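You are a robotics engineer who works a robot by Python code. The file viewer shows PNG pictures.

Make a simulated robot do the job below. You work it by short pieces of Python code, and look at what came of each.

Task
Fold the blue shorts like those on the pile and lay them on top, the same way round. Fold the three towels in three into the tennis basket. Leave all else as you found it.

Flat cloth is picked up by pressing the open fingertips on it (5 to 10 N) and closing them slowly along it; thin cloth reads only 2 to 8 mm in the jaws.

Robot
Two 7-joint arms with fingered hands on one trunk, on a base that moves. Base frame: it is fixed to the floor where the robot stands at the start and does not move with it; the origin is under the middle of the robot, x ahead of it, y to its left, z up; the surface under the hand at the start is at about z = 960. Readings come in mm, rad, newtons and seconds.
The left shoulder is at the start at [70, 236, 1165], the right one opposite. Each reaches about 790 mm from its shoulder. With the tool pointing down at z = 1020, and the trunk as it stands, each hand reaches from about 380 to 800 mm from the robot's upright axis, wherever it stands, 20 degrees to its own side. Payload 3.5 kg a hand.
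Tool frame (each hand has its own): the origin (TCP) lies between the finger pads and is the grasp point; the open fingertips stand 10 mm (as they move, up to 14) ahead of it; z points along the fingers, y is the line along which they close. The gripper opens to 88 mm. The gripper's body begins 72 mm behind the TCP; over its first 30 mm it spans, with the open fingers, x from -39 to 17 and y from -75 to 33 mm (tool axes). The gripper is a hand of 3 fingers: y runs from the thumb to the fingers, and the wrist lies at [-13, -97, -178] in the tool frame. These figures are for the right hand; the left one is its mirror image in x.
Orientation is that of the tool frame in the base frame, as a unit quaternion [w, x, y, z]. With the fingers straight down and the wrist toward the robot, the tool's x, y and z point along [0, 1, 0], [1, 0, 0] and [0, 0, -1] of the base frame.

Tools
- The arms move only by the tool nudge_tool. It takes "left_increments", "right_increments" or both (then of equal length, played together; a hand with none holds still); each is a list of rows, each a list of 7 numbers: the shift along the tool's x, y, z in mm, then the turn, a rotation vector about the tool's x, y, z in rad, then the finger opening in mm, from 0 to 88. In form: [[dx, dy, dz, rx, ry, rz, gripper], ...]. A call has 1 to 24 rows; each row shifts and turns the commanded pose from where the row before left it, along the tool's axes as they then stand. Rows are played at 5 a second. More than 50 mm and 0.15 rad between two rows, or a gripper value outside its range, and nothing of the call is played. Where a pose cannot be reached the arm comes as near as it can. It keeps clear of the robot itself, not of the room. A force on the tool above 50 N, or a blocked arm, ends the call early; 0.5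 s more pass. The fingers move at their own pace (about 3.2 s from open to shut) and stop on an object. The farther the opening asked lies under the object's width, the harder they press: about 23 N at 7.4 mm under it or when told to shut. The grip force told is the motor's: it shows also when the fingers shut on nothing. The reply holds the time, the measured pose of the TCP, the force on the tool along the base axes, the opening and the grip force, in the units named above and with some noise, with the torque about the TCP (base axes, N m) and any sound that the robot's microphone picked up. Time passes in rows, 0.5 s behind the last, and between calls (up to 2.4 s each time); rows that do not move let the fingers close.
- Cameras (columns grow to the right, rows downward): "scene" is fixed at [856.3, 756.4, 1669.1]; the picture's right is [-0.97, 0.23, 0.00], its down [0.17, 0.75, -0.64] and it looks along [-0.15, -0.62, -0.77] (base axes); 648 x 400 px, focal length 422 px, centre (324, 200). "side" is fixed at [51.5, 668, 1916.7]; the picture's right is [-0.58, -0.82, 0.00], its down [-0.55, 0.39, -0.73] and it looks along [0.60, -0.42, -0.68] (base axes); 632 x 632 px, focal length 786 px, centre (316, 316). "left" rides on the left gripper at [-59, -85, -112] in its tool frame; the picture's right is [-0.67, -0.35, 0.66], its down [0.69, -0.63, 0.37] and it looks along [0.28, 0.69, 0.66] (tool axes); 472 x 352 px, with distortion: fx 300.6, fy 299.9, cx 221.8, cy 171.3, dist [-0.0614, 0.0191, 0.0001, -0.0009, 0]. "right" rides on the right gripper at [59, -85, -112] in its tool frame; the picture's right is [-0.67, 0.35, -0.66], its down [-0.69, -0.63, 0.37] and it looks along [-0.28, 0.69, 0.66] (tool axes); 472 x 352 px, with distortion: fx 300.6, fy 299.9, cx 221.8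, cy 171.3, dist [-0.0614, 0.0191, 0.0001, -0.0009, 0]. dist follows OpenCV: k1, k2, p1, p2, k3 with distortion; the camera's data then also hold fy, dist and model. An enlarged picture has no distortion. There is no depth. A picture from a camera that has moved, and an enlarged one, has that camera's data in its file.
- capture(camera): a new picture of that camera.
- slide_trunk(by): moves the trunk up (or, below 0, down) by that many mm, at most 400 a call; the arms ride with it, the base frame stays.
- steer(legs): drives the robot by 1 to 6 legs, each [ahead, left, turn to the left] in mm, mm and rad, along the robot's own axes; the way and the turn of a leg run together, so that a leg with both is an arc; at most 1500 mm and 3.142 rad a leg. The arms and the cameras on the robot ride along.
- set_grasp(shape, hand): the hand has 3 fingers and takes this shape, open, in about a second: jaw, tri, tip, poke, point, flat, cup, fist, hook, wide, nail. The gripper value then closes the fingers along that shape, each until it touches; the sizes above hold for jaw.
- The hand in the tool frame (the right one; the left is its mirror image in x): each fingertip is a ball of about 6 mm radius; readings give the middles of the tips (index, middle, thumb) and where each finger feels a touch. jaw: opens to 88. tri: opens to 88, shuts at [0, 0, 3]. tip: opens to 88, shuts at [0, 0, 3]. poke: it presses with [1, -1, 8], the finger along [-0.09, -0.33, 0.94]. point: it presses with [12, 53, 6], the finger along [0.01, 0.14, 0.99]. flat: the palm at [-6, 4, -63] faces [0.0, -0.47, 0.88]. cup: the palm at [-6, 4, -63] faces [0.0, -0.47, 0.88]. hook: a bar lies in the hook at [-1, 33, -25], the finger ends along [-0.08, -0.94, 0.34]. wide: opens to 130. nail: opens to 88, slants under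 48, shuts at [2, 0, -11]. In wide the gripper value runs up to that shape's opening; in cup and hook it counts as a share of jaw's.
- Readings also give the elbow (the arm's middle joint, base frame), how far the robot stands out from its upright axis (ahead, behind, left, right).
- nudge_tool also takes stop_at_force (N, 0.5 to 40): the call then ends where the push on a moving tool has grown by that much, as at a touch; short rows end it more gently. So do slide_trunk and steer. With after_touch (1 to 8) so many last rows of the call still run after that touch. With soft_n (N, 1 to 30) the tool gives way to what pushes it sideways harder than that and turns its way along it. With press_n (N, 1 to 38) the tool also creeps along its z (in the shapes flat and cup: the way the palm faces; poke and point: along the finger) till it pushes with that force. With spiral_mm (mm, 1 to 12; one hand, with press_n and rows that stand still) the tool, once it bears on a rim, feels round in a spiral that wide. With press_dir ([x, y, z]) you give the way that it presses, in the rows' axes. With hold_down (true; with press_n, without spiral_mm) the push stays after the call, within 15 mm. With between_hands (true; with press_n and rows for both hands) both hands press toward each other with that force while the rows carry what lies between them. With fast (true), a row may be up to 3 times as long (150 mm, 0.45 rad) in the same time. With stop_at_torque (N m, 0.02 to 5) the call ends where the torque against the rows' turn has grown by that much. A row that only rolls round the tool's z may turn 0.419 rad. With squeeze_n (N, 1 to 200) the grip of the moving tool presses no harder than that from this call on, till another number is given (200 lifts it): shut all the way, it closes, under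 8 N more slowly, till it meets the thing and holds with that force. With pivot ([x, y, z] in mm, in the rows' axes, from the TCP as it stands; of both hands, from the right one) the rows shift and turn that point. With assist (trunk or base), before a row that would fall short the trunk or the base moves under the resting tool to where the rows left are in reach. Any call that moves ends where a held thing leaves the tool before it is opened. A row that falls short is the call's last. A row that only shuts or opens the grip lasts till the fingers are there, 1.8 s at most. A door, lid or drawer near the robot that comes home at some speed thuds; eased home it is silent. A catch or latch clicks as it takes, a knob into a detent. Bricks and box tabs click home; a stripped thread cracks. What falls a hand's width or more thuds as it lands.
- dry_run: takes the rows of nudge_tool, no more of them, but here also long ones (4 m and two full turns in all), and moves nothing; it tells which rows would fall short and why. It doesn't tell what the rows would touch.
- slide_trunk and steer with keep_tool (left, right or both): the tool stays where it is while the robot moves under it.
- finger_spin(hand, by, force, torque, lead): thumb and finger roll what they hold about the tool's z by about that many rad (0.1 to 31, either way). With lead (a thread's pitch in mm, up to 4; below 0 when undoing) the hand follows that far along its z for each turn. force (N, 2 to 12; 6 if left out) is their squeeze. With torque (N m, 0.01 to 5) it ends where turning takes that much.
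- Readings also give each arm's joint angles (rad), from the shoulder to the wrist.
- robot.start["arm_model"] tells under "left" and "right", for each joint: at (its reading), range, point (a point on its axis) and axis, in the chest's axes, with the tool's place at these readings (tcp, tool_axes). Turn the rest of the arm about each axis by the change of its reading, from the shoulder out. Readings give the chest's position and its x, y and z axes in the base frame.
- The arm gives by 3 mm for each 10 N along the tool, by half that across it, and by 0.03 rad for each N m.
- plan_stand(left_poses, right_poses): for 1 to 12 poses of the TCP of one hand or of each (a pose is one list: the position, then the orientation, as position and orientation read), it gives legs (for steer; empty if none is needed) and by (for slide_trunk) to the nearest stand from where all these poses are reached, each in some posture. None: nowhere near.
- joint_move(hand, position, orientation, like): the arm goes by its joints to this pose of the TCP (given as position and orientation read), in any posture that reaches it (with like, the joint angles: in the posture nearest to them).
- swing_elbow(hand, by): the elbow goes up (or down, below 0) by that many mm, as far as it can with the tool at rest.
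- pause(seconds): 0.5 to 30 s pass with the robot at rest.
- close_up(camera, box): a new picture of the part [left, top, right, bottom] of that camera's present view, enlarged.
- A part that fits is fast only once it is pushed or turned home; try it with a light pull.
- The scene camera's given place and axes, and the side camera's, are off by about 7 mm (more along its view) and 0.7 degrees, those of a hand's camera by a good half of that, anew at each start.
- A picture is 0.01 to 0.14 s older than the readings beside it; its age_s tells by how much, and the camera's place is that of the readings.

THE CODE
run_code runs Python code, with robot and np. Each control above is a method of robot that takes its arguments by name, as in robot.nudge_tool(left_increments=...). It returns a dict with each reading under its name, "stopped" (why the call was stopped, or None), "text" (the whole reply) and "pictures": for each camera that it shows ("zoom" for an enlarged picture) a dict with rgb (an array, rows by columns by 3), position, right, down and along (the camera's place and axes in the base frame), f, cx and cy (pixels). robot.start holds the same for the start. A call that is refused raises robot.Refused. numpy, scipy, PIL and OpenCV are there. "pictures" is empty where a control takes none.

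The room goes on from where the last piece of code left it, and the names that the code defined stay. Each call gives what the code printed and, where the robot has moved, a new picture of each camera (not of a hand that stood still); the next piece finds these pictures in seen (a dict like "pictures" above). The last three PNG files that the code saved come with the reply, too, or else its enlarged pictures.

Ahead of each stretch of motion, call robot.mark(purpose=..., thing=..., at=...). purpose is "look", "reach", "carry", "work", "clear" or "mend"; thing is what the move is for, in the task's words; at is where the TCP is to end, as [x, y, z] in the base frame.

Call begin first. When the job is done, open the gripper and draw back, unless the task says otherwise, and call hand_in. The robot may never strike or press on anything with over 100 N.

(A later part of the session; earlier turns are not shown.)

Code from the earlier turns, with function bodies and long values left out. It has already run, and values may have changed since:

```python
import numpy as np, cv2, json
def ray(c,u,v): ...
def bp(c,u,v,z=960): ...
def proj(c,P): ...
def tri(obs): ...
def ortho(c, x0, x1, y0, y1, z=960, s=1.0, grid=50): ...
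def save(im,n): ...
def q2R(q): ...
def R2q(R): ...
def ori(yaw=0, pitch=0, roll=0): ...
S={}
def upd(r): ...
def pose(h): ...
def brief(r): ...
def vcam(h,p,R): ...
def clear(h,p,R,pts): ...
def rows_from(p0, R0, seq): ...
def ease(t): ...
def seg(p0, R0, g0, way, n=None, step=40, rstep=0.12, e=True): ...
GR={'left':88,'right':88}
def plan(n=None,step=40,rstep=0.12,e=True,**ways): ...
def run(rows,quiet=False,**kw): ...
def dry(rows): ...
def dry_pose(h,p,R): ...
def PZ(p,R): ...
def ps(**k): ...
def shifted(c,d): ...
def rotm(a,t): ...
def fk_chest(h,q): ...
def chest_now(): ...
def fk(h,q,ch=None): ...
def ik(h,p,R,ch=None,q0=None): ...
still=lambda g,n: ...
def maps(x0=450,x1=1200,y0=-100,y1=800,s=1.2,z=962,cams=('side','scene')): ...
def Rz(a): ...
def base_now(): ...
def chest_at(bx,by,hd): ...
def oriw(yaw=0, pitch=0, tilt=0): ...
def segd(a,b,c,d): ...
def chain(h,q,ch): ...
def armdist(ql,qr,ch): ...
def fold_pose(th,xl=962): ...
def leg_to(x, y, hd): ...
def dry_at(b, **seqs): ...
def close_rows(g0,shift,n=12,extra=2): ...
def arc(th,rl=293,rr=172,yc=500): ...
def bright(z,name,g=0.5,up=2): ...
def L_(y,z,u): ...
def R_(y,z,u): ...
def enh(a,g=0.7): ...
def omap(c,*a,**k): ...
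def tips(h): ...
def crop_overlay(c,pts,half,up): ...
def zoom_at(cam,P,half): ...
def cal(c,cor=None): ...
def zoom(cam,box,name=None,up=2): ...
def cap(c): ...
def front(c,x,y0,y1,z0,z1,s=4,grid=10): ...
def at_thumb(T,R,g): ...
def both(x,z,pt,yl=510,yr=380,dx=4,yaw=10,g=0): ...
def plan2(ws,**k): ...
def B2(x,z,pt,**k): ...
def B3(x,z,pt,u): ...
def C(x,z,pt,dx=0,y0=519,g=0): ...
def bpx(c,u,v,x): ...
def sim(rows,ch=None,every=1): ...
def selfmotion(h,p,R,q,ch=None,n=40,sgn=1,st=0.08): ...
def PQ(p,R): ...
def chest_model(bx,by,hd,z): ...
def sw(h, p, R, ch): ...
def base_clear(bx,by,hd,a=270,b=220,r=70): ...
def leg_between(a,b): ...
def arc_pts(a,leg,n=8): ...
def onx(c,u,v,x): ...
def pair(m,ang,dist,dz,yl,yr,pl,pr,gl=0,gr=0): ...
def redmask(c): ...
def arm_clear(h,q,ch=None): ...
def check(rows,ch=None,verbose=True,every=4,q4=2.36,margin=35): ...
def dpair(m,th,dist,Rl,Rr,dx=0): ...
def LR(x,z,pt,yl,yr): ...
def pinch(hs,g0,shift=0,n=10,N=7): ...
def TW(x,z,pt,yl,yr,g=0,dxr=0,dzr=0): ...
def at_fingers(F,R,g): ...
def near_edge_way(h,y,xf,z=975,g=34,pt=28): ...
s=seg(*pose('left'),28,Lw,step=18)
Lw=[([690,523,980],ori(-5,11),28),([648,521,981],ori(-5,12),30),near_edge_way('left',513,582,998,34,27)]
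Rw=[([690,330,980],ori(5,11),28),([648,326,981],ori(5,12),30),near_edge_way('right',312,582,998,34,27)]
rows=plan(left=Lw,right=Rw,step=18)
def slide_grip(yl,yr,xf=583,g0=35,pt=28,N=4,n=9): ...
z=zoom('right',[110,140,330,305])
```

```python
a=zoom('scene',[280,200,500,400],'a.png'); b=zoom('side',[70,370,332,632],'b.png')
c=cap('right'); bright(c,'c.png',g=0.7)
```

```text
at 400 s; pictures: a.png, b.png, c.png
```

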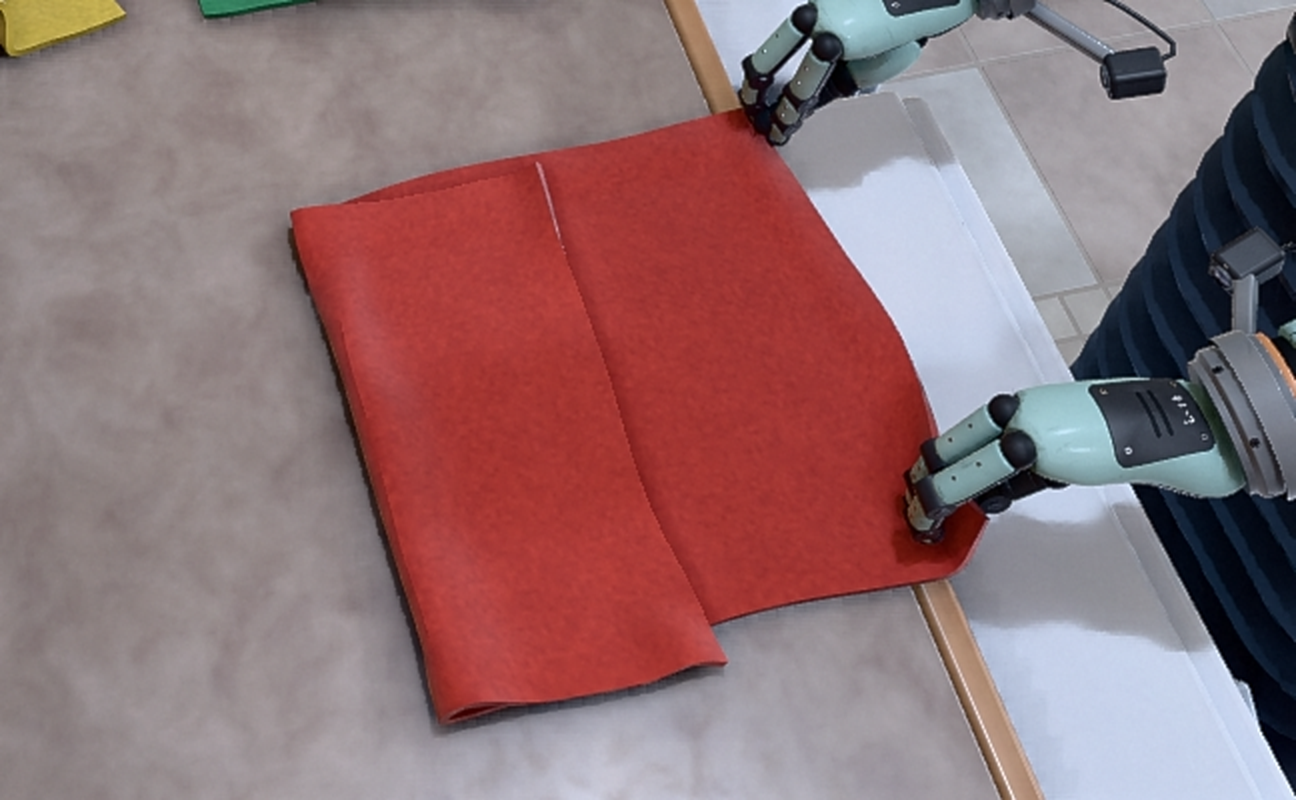

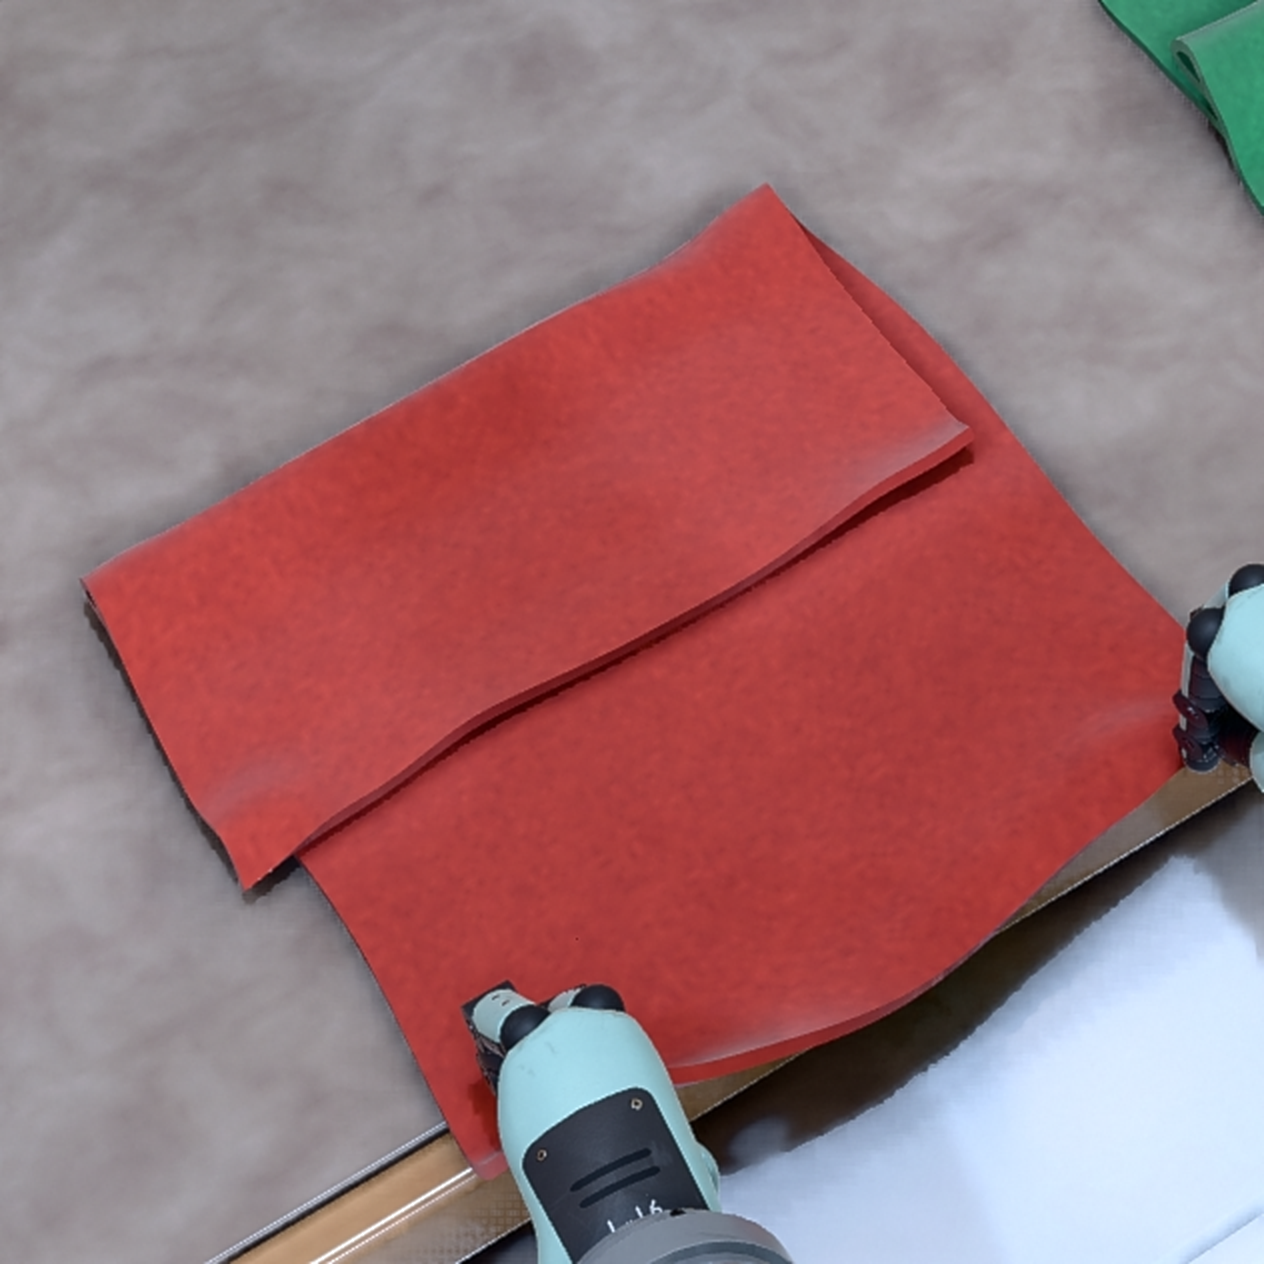

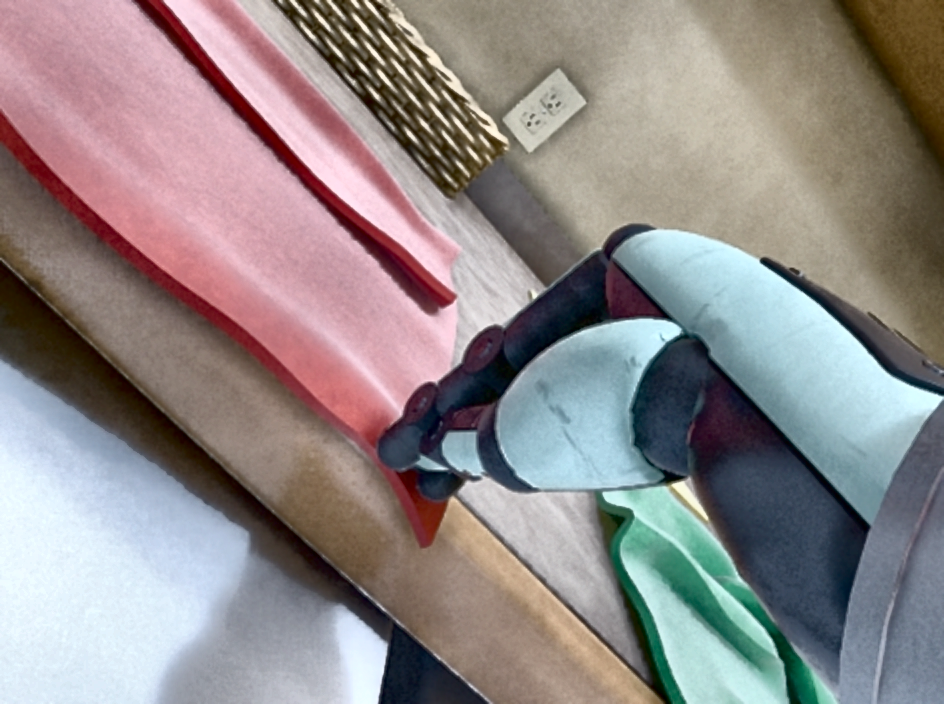

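```python
sc=cap('scene'); sd=cap('side')
save(cv2.resize(sc['rgb'],None,fx=2,fy=2,interpolation=cv2.INTER_CUBIC),'a.png')
m1=omap(a,500,860,240,600,z=964,s=2.5,grid=20); m2=omap(b,500,860,240,600,z=964,s=2.5,grid=20)
save(np.hstack([m1,m2]),'b.png')
save(cv2.resize(sd['rgb'],None,fx=1.6,fy=1.6,interpolation=cv2.INTER_CUBIC),'c.png')
print(tips('left').round(1),tips('right').round(1)); print({k:S[k] for k in S if 'force' in k or 'touch' in k})
```

```text
[[556.9 512.3 969.1]
 [557.8 525.4 971.2]
 [544.4 515.8 966.4]] [[545.3 313.7 969.3]
 [549.  299.2 968.1]
 [550.8 306.5 973.1]]
{'left_wrist_force': [2.1, 1.4, 5.4], 'left_grip_force': 22.6, 'right_wrist_force': [-0.3, 0.6, 5.7], 'right_grip_force': 22.6, 'left_mean force': [1.99, 1.07, 4.59], 'right_mean force': [0.19, 0.64, 5.8], 'left_touch': [None, None, [-2.2, -32.6, 10.1]], 'right_touch': [[4.6, 8.8, 9.3], None, None]}
at 400 s; pictures: a.png, b.png, c.png
```

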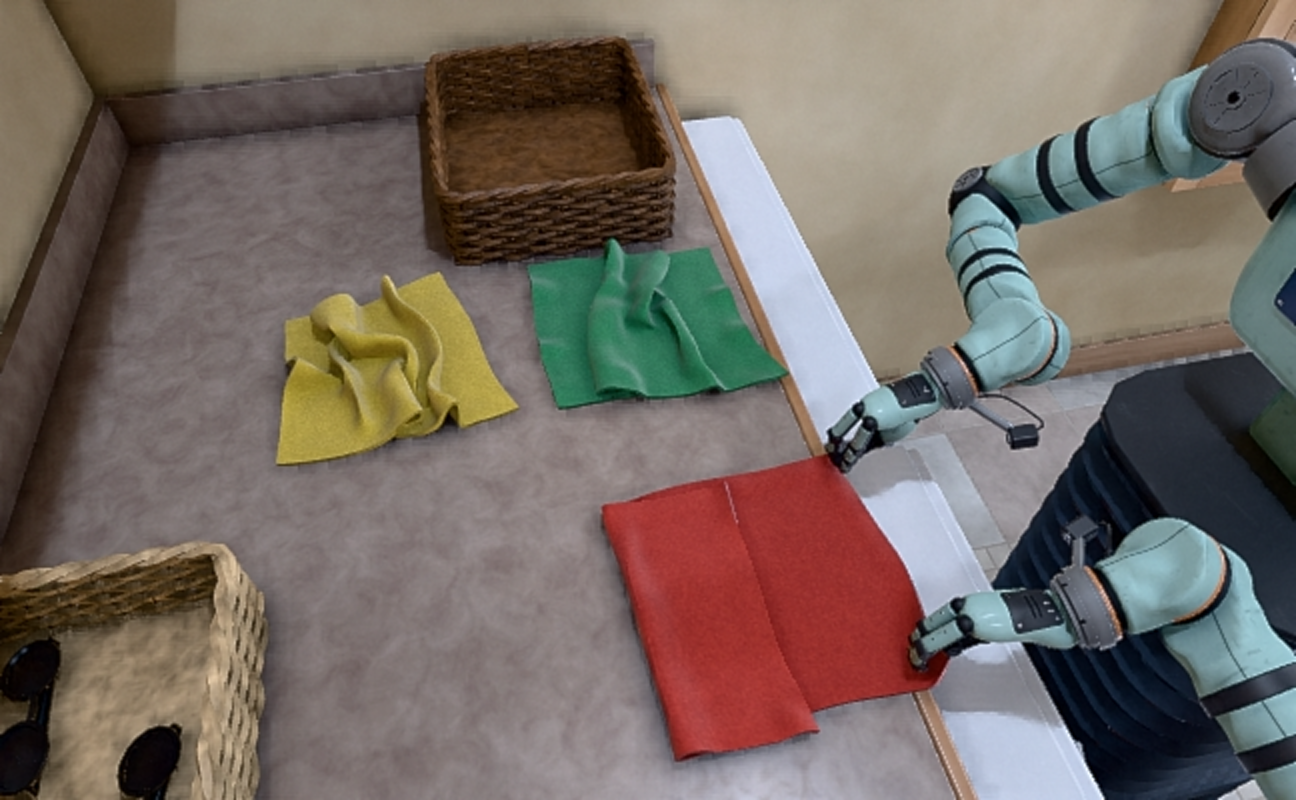

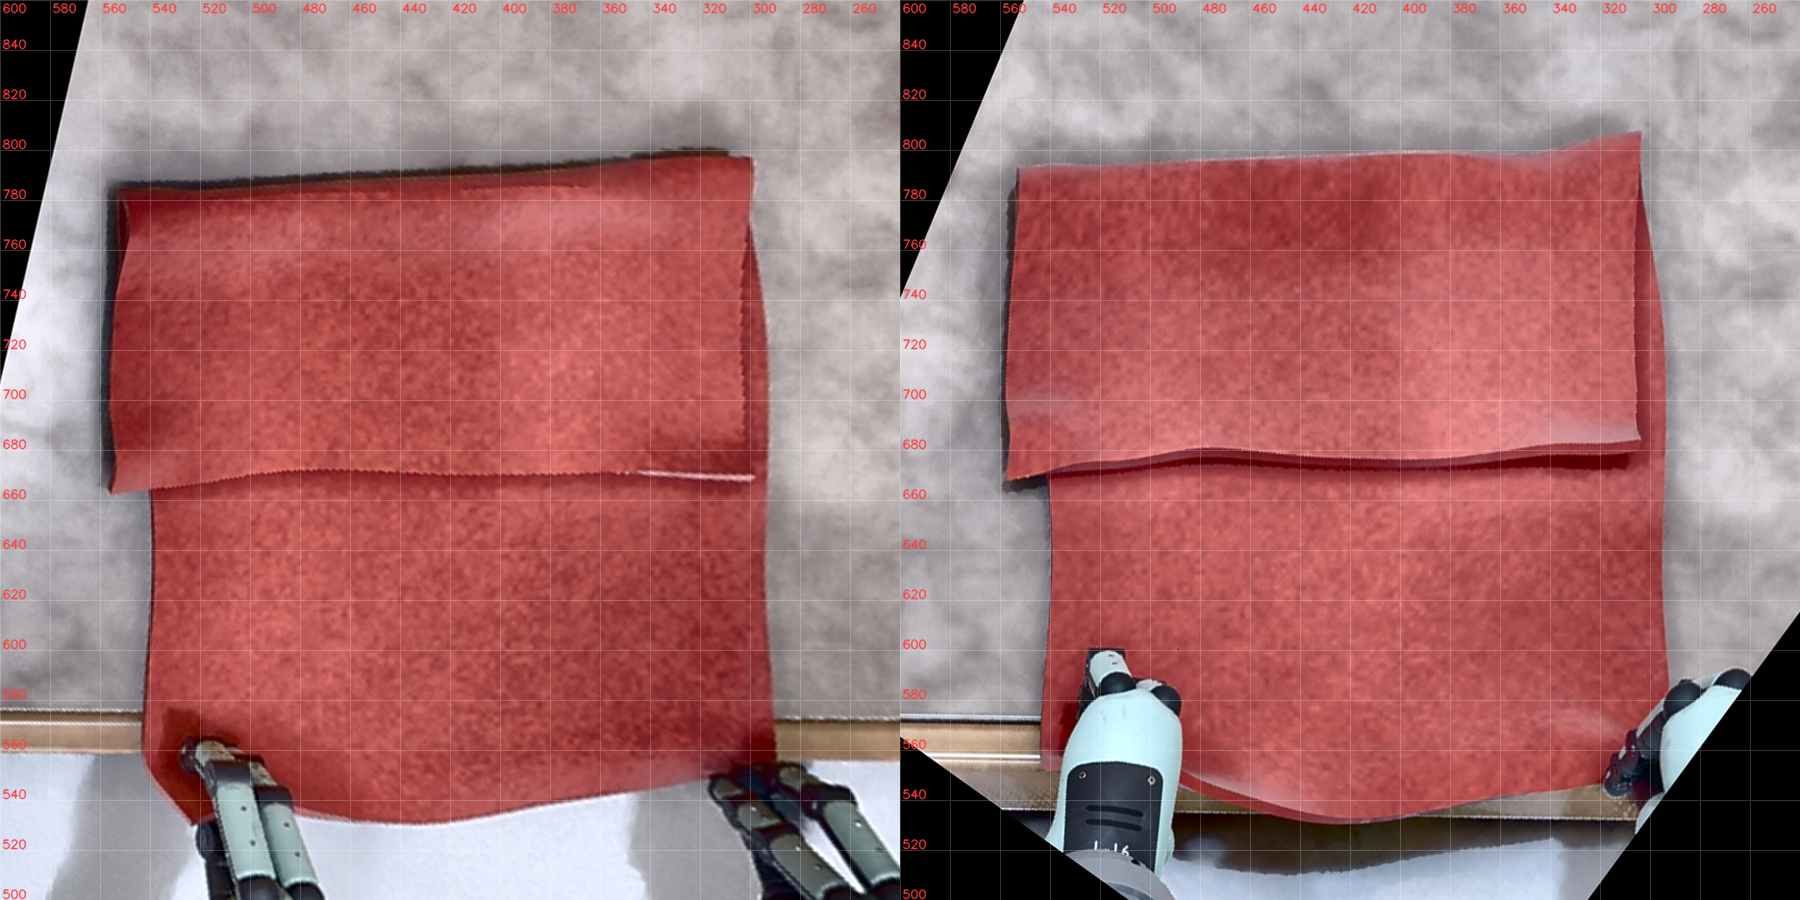

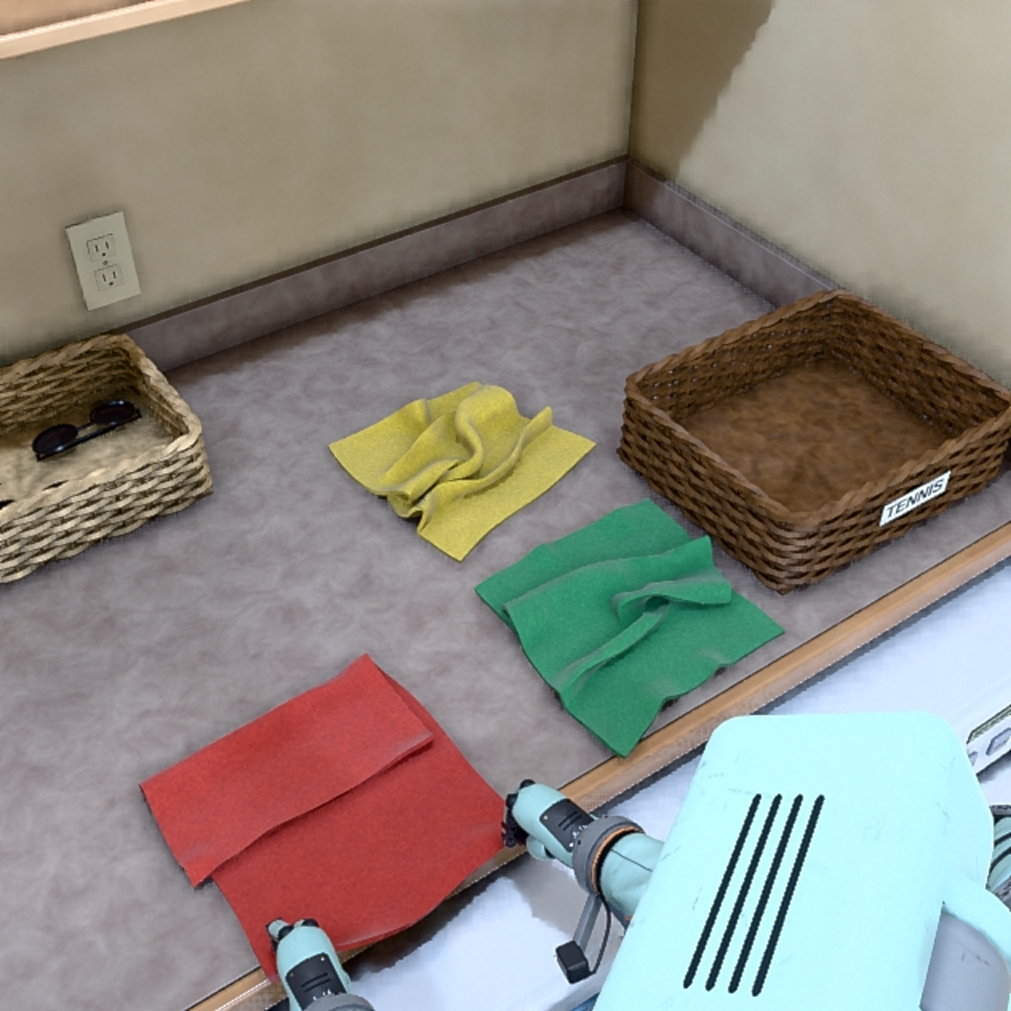

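```python
R=ori(4,28)
rows=plan(right=[at_thumb([537,314,981],R,8),at_thumb([521,317,975],R,28),at_thumb([521,318,955],R,40),at_fingers([579,319,971],R,40)],step=9)
print(len(rows['right_increments']))
if check(rows,margin=25):
    robot.mark(purpose='mend',thing='red towel',at=[556,317,962])
    run(rows)
    print(tips('right').round(1))
    c=cap('right'); bright(c,'c.png',g=0.7); a=zoom('scene',[360,200,460,280],'a.png')
```

```text
8
right clear 62 counter q4 2.31 err 0.0 elbow end [ 264.   33. 1037.] min z 1034 q [ 0.4   0.7  -0.9   2.22  0.14 -1.52  1.63]
rows 8 ok True
t 401.8 stopped: None
  left [546.0, 516.3, 966.8] y [ 0.88 -0.06  0.47] z [ 0.47 -0.03 -0.88] F [0.1, 1.9, 4.8] w 9.0 gf 23.4 elbow [329.0, 823.0, 1055.0]
  right [554.8, 316.8, 960.7] y [0.88 0.06 0.47] z [ 0.47  0.04 -0.88] F [-2.0, 1.2, 2.2] w 41.2 gf 0.0 elbow [266.0, 34.0, 1037.0]
  base [118.3, 441.5, -0.01] chest [103.6, 443.0, 1257.5] trunk [-333.0, 122.0]
   right joints allow a turn about the tool's z of : [1.222, -4.014]
   stops so far : 3
[[579.3 324.2 971.2]
 [580.9 309.9 971.4]
 [532.1 314.4 945.6]]
at 402 s; pictures: scene, right, side, c.png, a.png
```

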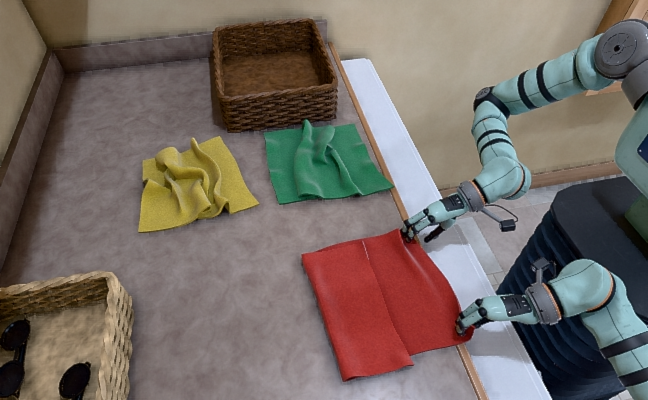

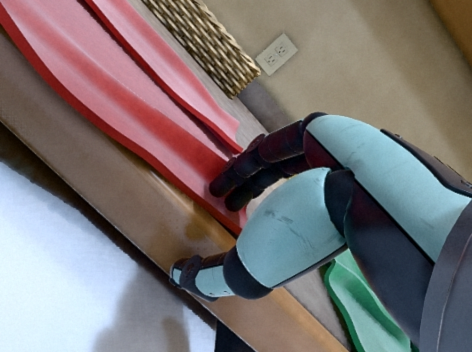

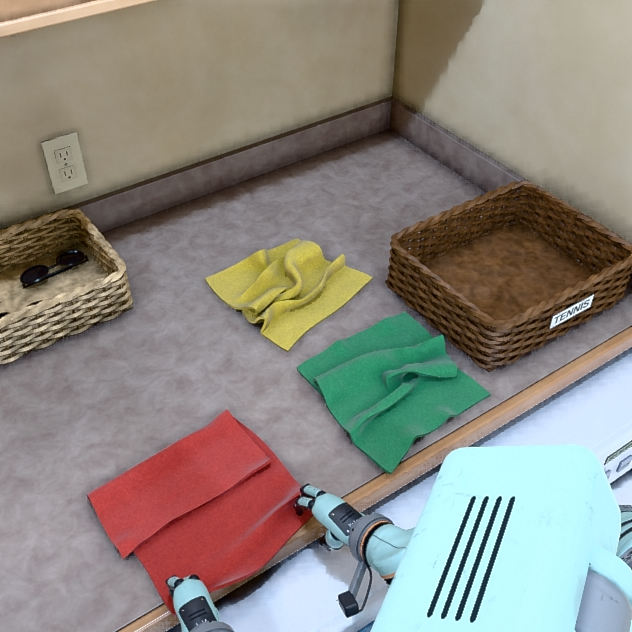

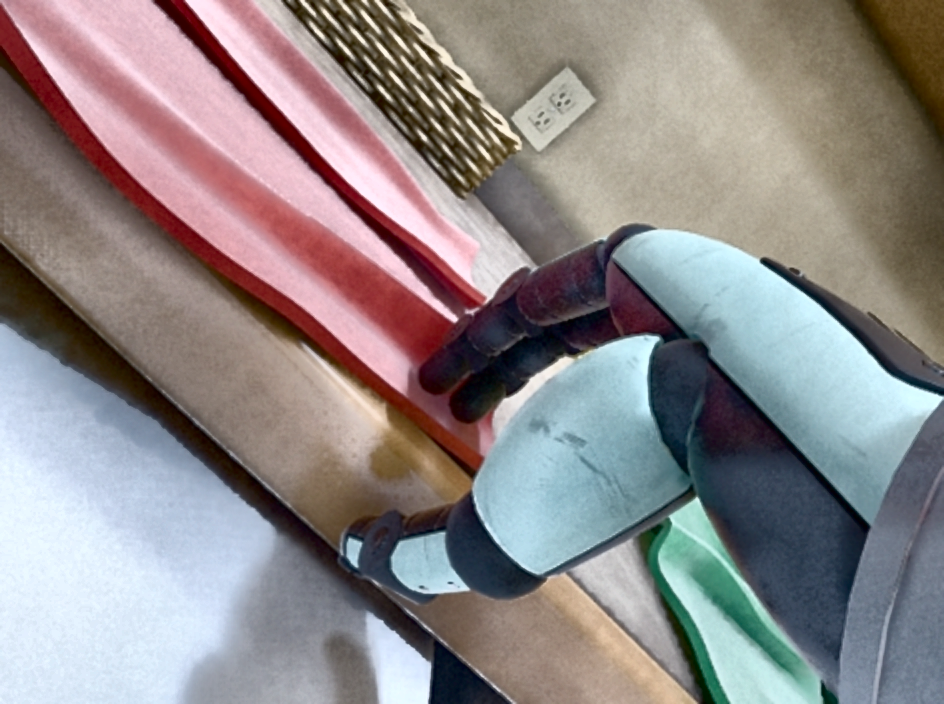

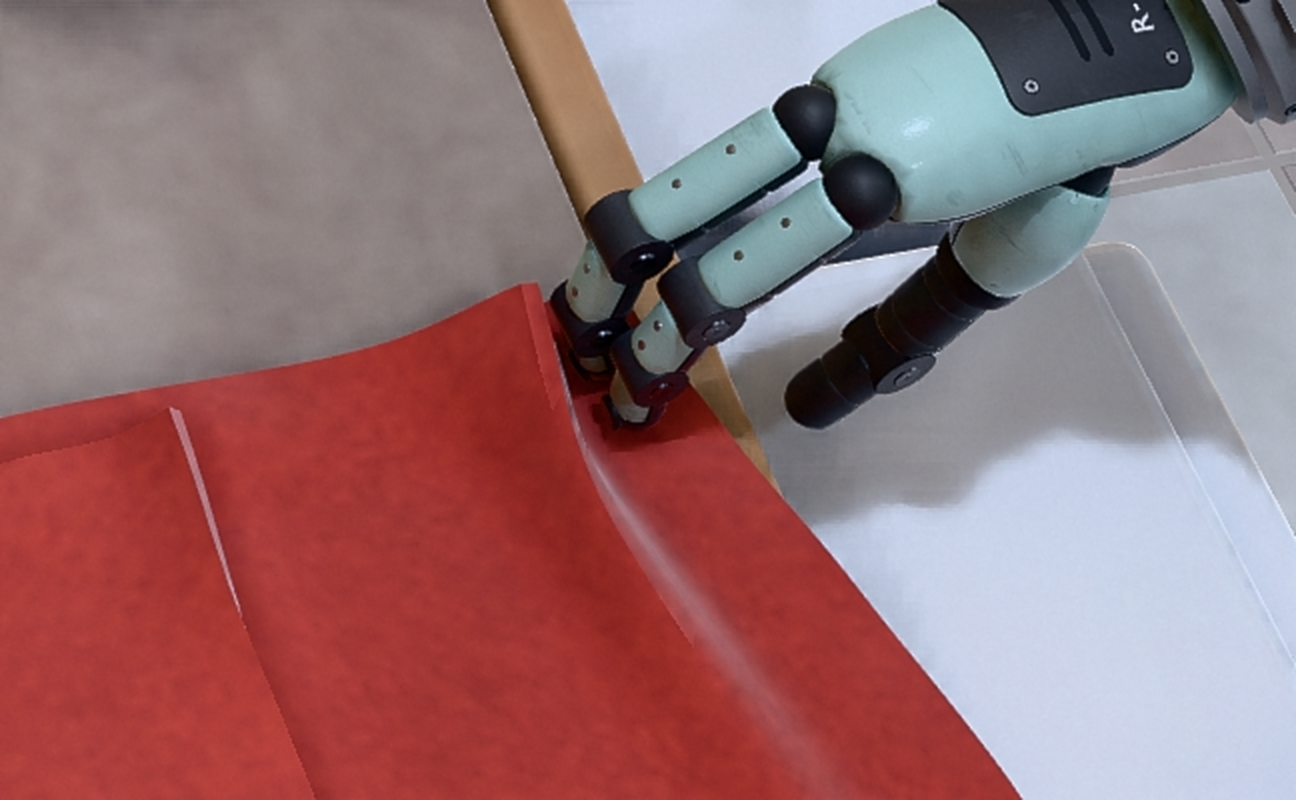

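```python
R=ori(4,28); pt=28
pd=[0,-float(np.sin(np.radians(pt))),float(np.cos(np.radians(pt)))]
robot.mark(purpose='mend',thing='red towel',at=[554,317,961])
rows=plan(right=[at_fingers([579,319,970],R,40),at_fingers([559,318,969.5],R,40)],n=4,e=False)
run(rows,quiet=True)
print(tips('right').round(1),S['right_wrist_force'],S['right_touch'])
c=cap('right'); bright(c,'c.png',g=0.7); a=zoom('scene',[360,200,460,280],'a.png')
```

```text
[[559.2 325.  970.8]
 [557.5 308.2 970. ]
 [512.2 313.8 945.9]] [1.8, 0.7, 2.5] [[4.6, 8.8, 9.3], None, None]
at 403 s; pictures: scene, right, side, c.png, a.png
```

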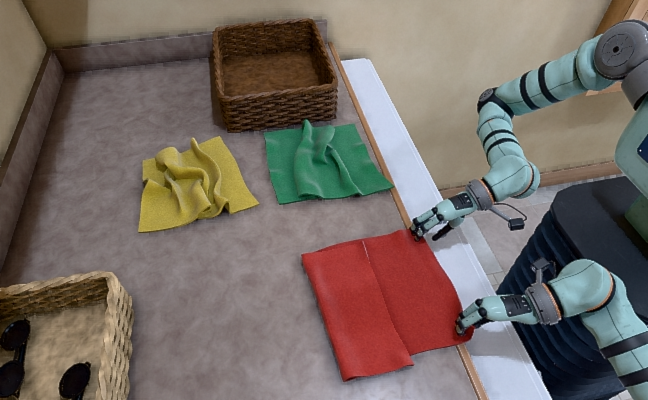

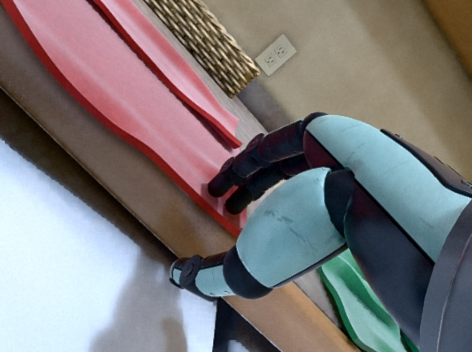

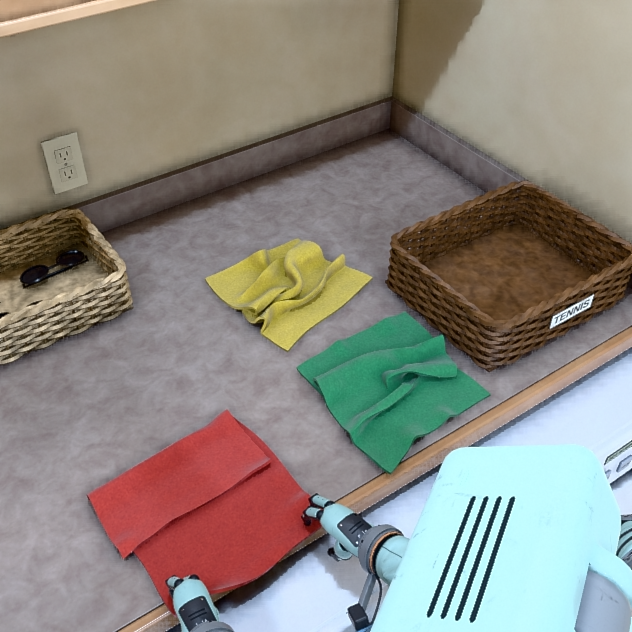

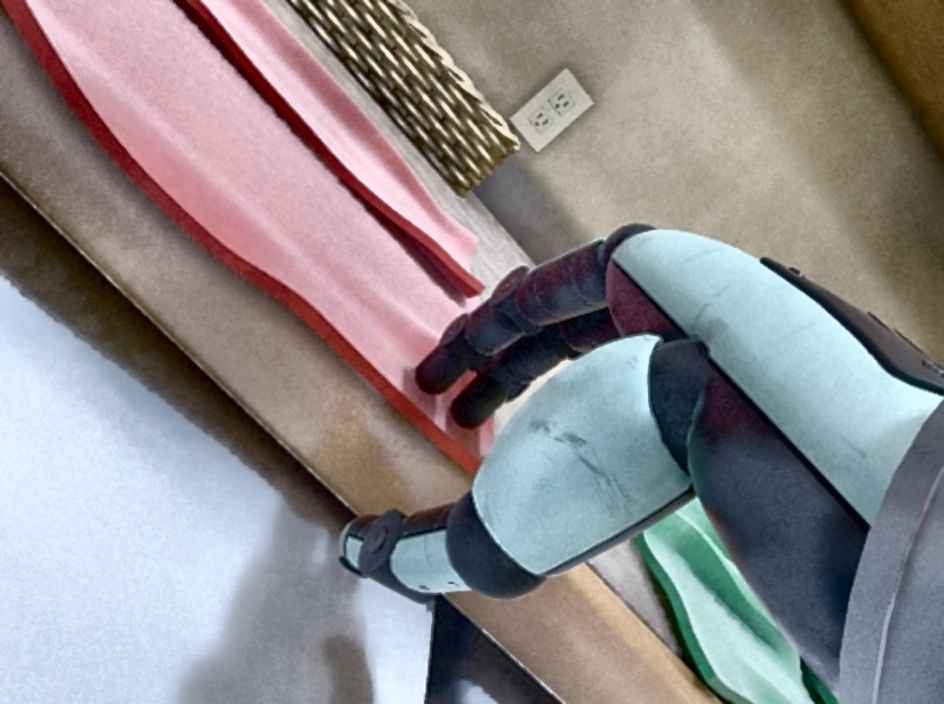

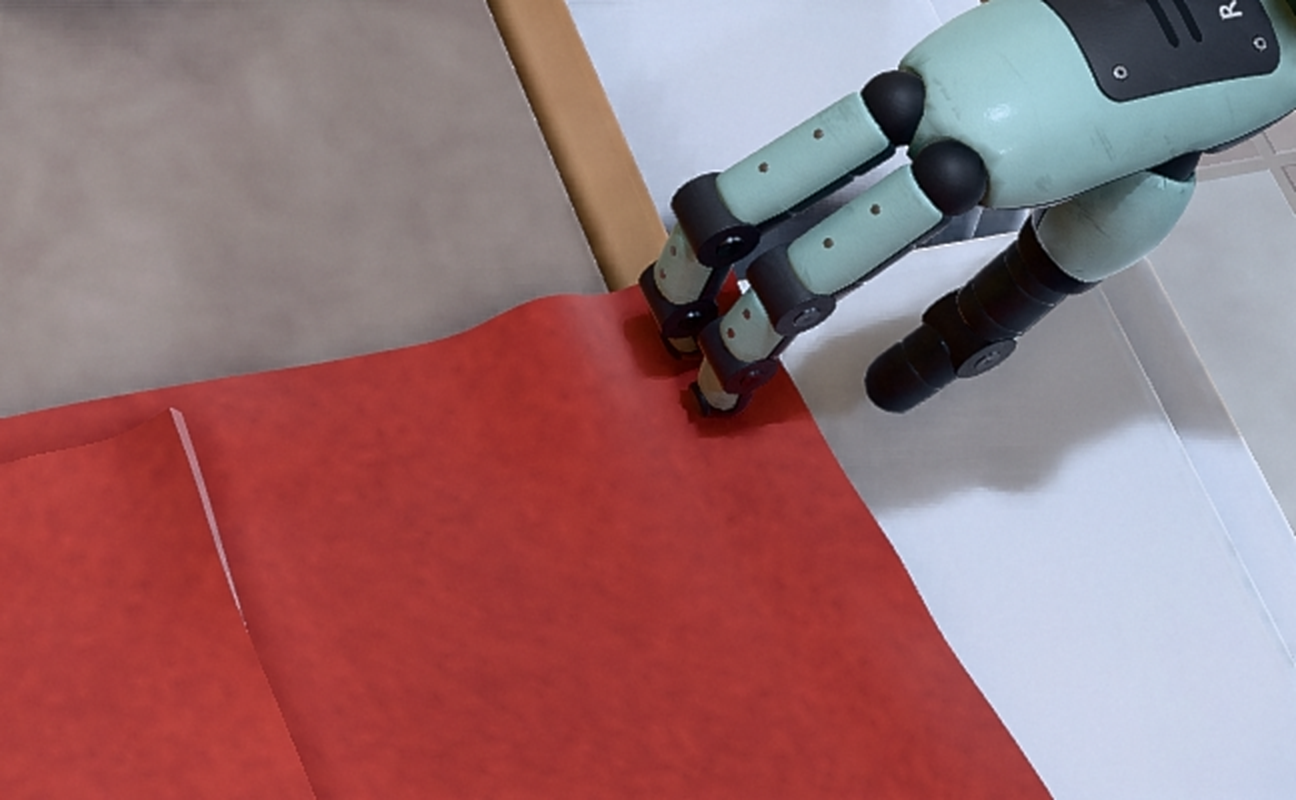

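```python
R=ori(4,28)
robot.mark(purpose='reach',thing='red towel',at=[549,317,965])
rows=plan(right=[at_fingers([559,318,982],R,40),at_fingers([577,318,982],R,40),at_fingers([577,318,969],R,40)],step=7,e=False)
run(rows,quiet=True)
print(tips('right').round(1),S['right_wrist_force'],S['right_touch'])
c=cap('right'); bright(c,'c.png',g=0.7); a=zoom('scene',[360,200,460,280],'a.png')
```

```text
[[577.  322.3 969.1]
 [578.1 308.7 970.4]
 [529.4 313.8 944.6]] [-0.8, 1.2, 4.7] [[4.6, 8.8, 9.3], None, None]
at 405 s; pictures: scene, right, side, c.png, a.png
```

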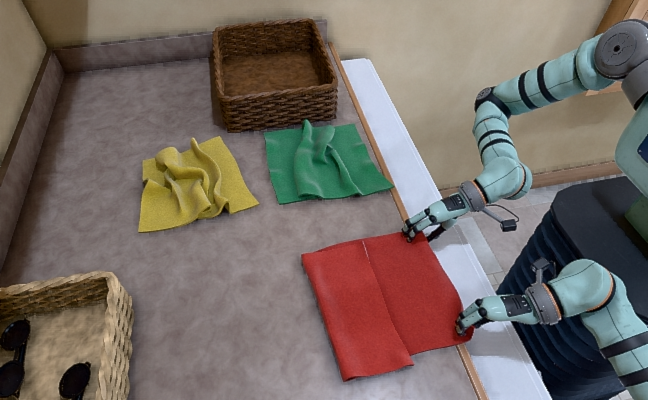

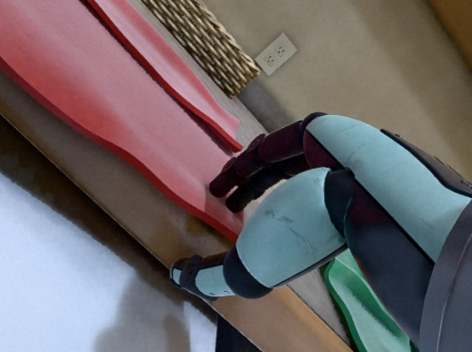

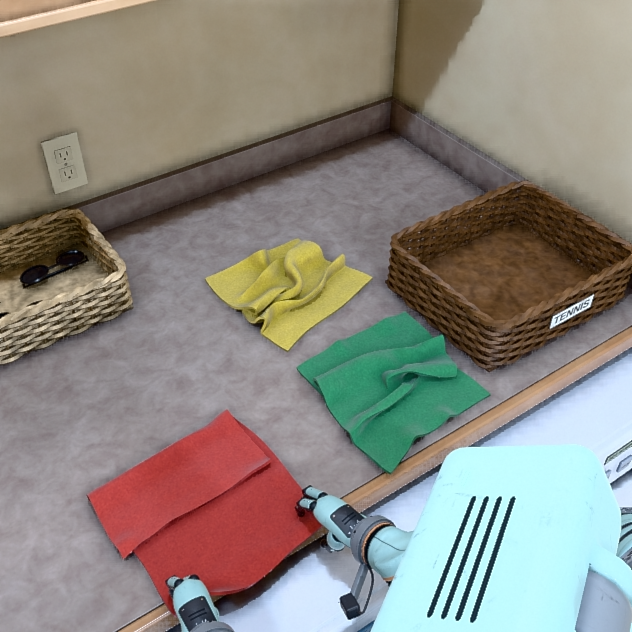

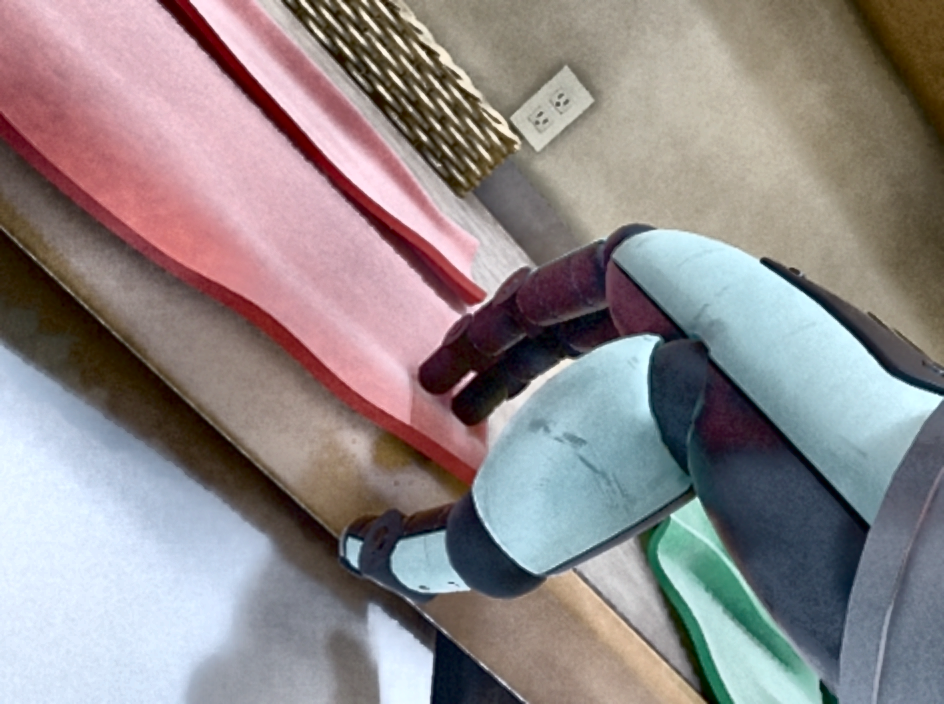

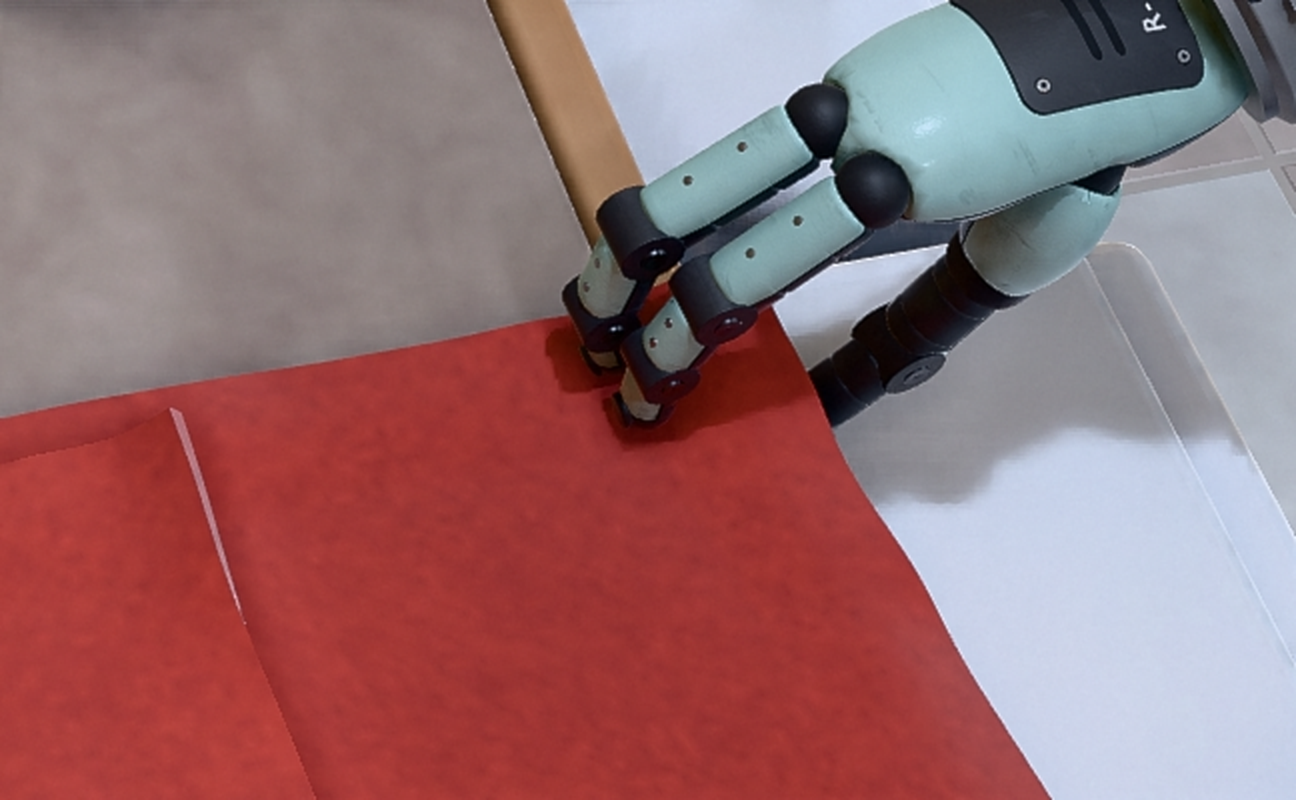

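```python
R=ori(4,28)
seq=[at_fingers([577+(555-577)*t,318-1*t,969],R,40+(4-40)*t) for t in np.linspace(0,1,10)[1:]]
seq+=[(seq[-1][0],R,0)]*2
rows={'right_increments':rows_from(*pose('right'),seq)}
run(rows)
print(tips('right').round(1),S['right_wrist_force'],S['right_touch'])
c=cap('right'); bright(c,'c.png',g=0.7); a=zoom('scene',[280,200,500,400],'a.png')
```

```text
t 407.8 stopped: None
  left [546.0, 516.6, 966.6] y [ 0.88 -0.06  0.47] z [ 0.47 -0.03 -0.88] F [0.3, 1.8, 5.4] w 9.0 gf 22.8 elbow [329.0, 823.0, 1055.0]
  right [546.5, 316.7, 967.8] y [0.88 0.06 0.47] z [ 0.47  0.03 -0.88] F [-0.2, 1.0, 5.5] w 4.6 gf 23.1 elbow [261.0, 35.0, 1034.0]
  base [118.3, 441.5, -0.01] chest [103.0, 443.1, 1257.6] trunk [-333.0, 122.0]
   left_mean force : [0.22, 2.26, 5.33]
   right_mean force : [0.28, 0.49, 5.47]
   right joints allow a turn about the tool's z of : [1.222, -3.84]
   stops so far : 3
[[553.2 322.4 969.3]
 [553.4 309.7 968.5]
 [543.3 317.8 964.8]] [-0.2, 1.0, 5.5] [[4.6, 8.8, 9.3], None, None]
at 408 s; pictures: scene, right, side, c.png, a.png
```

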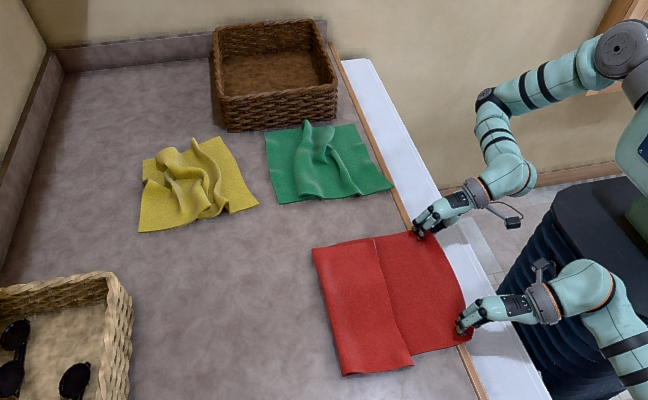

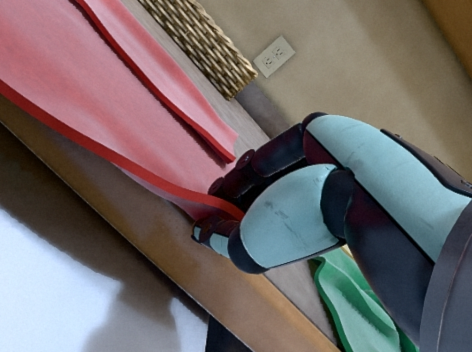

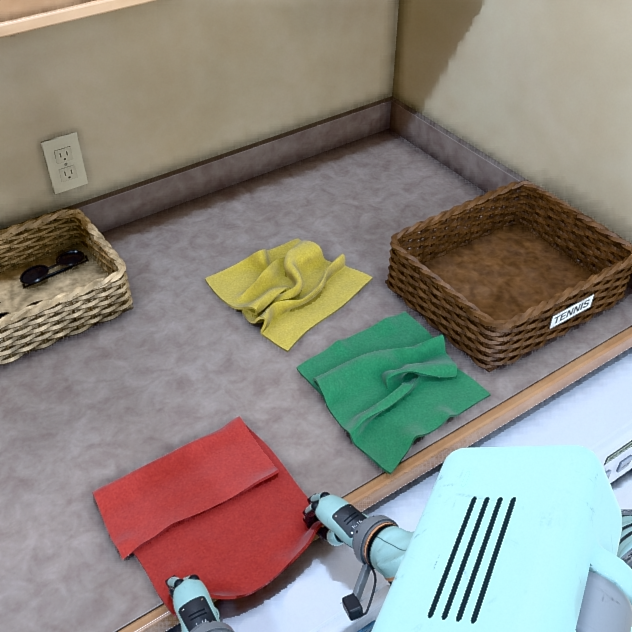

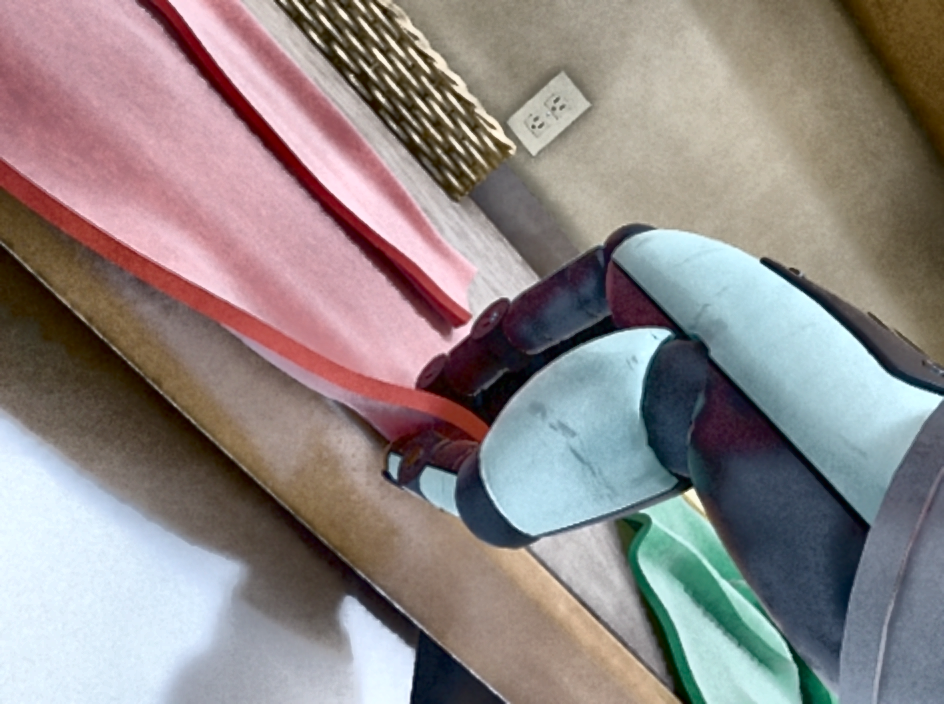

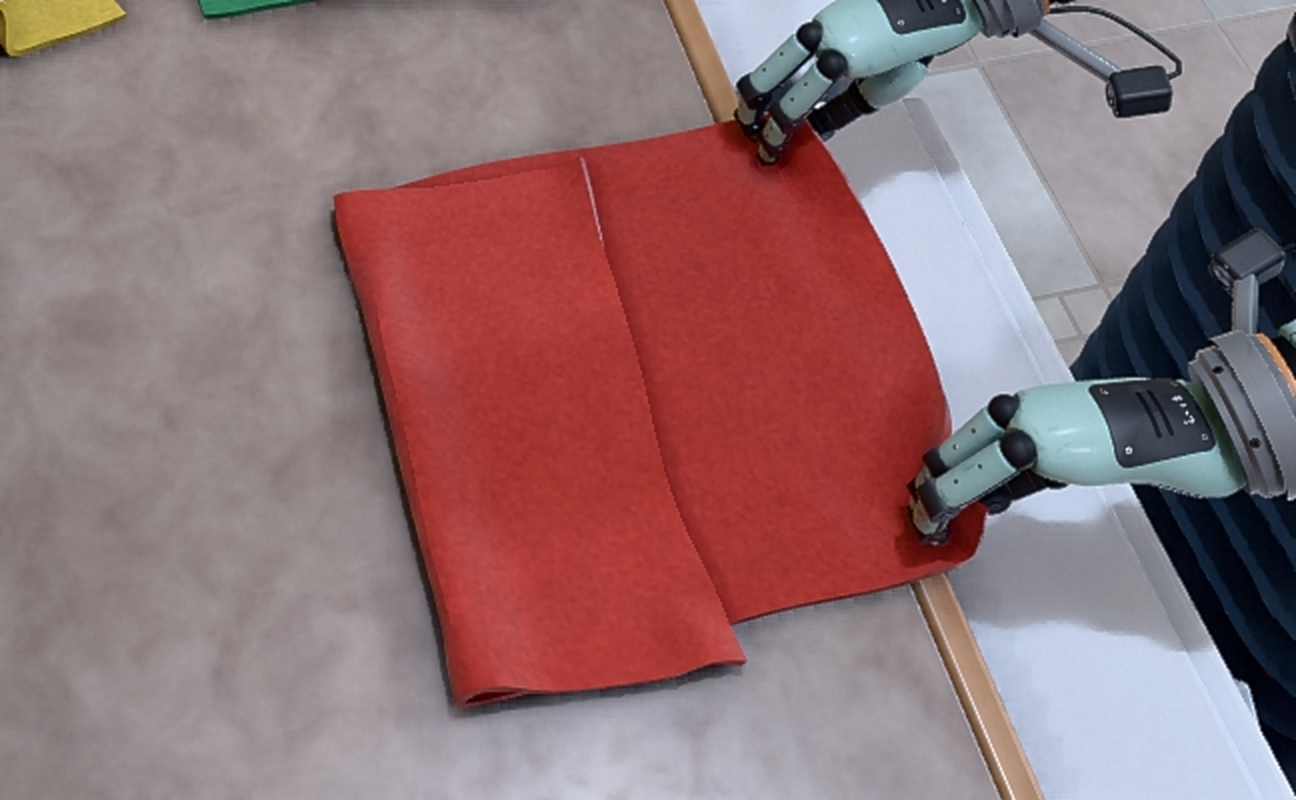

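```python
b=zoom('side',[70,370,332,632],'b.png')
m1=omap(a,500,820,260,590,z=967,s=2.7,grid=20); m2=omap(b,500,820,260,590,z=967,s=2.7,grid=20)
save(np.hstack([m1,m2]),'b.png')
c=cap('left'); bright(c,'c.png',g=0.7)
```

```text
at 408 s; pictures: b.png, c.png
```

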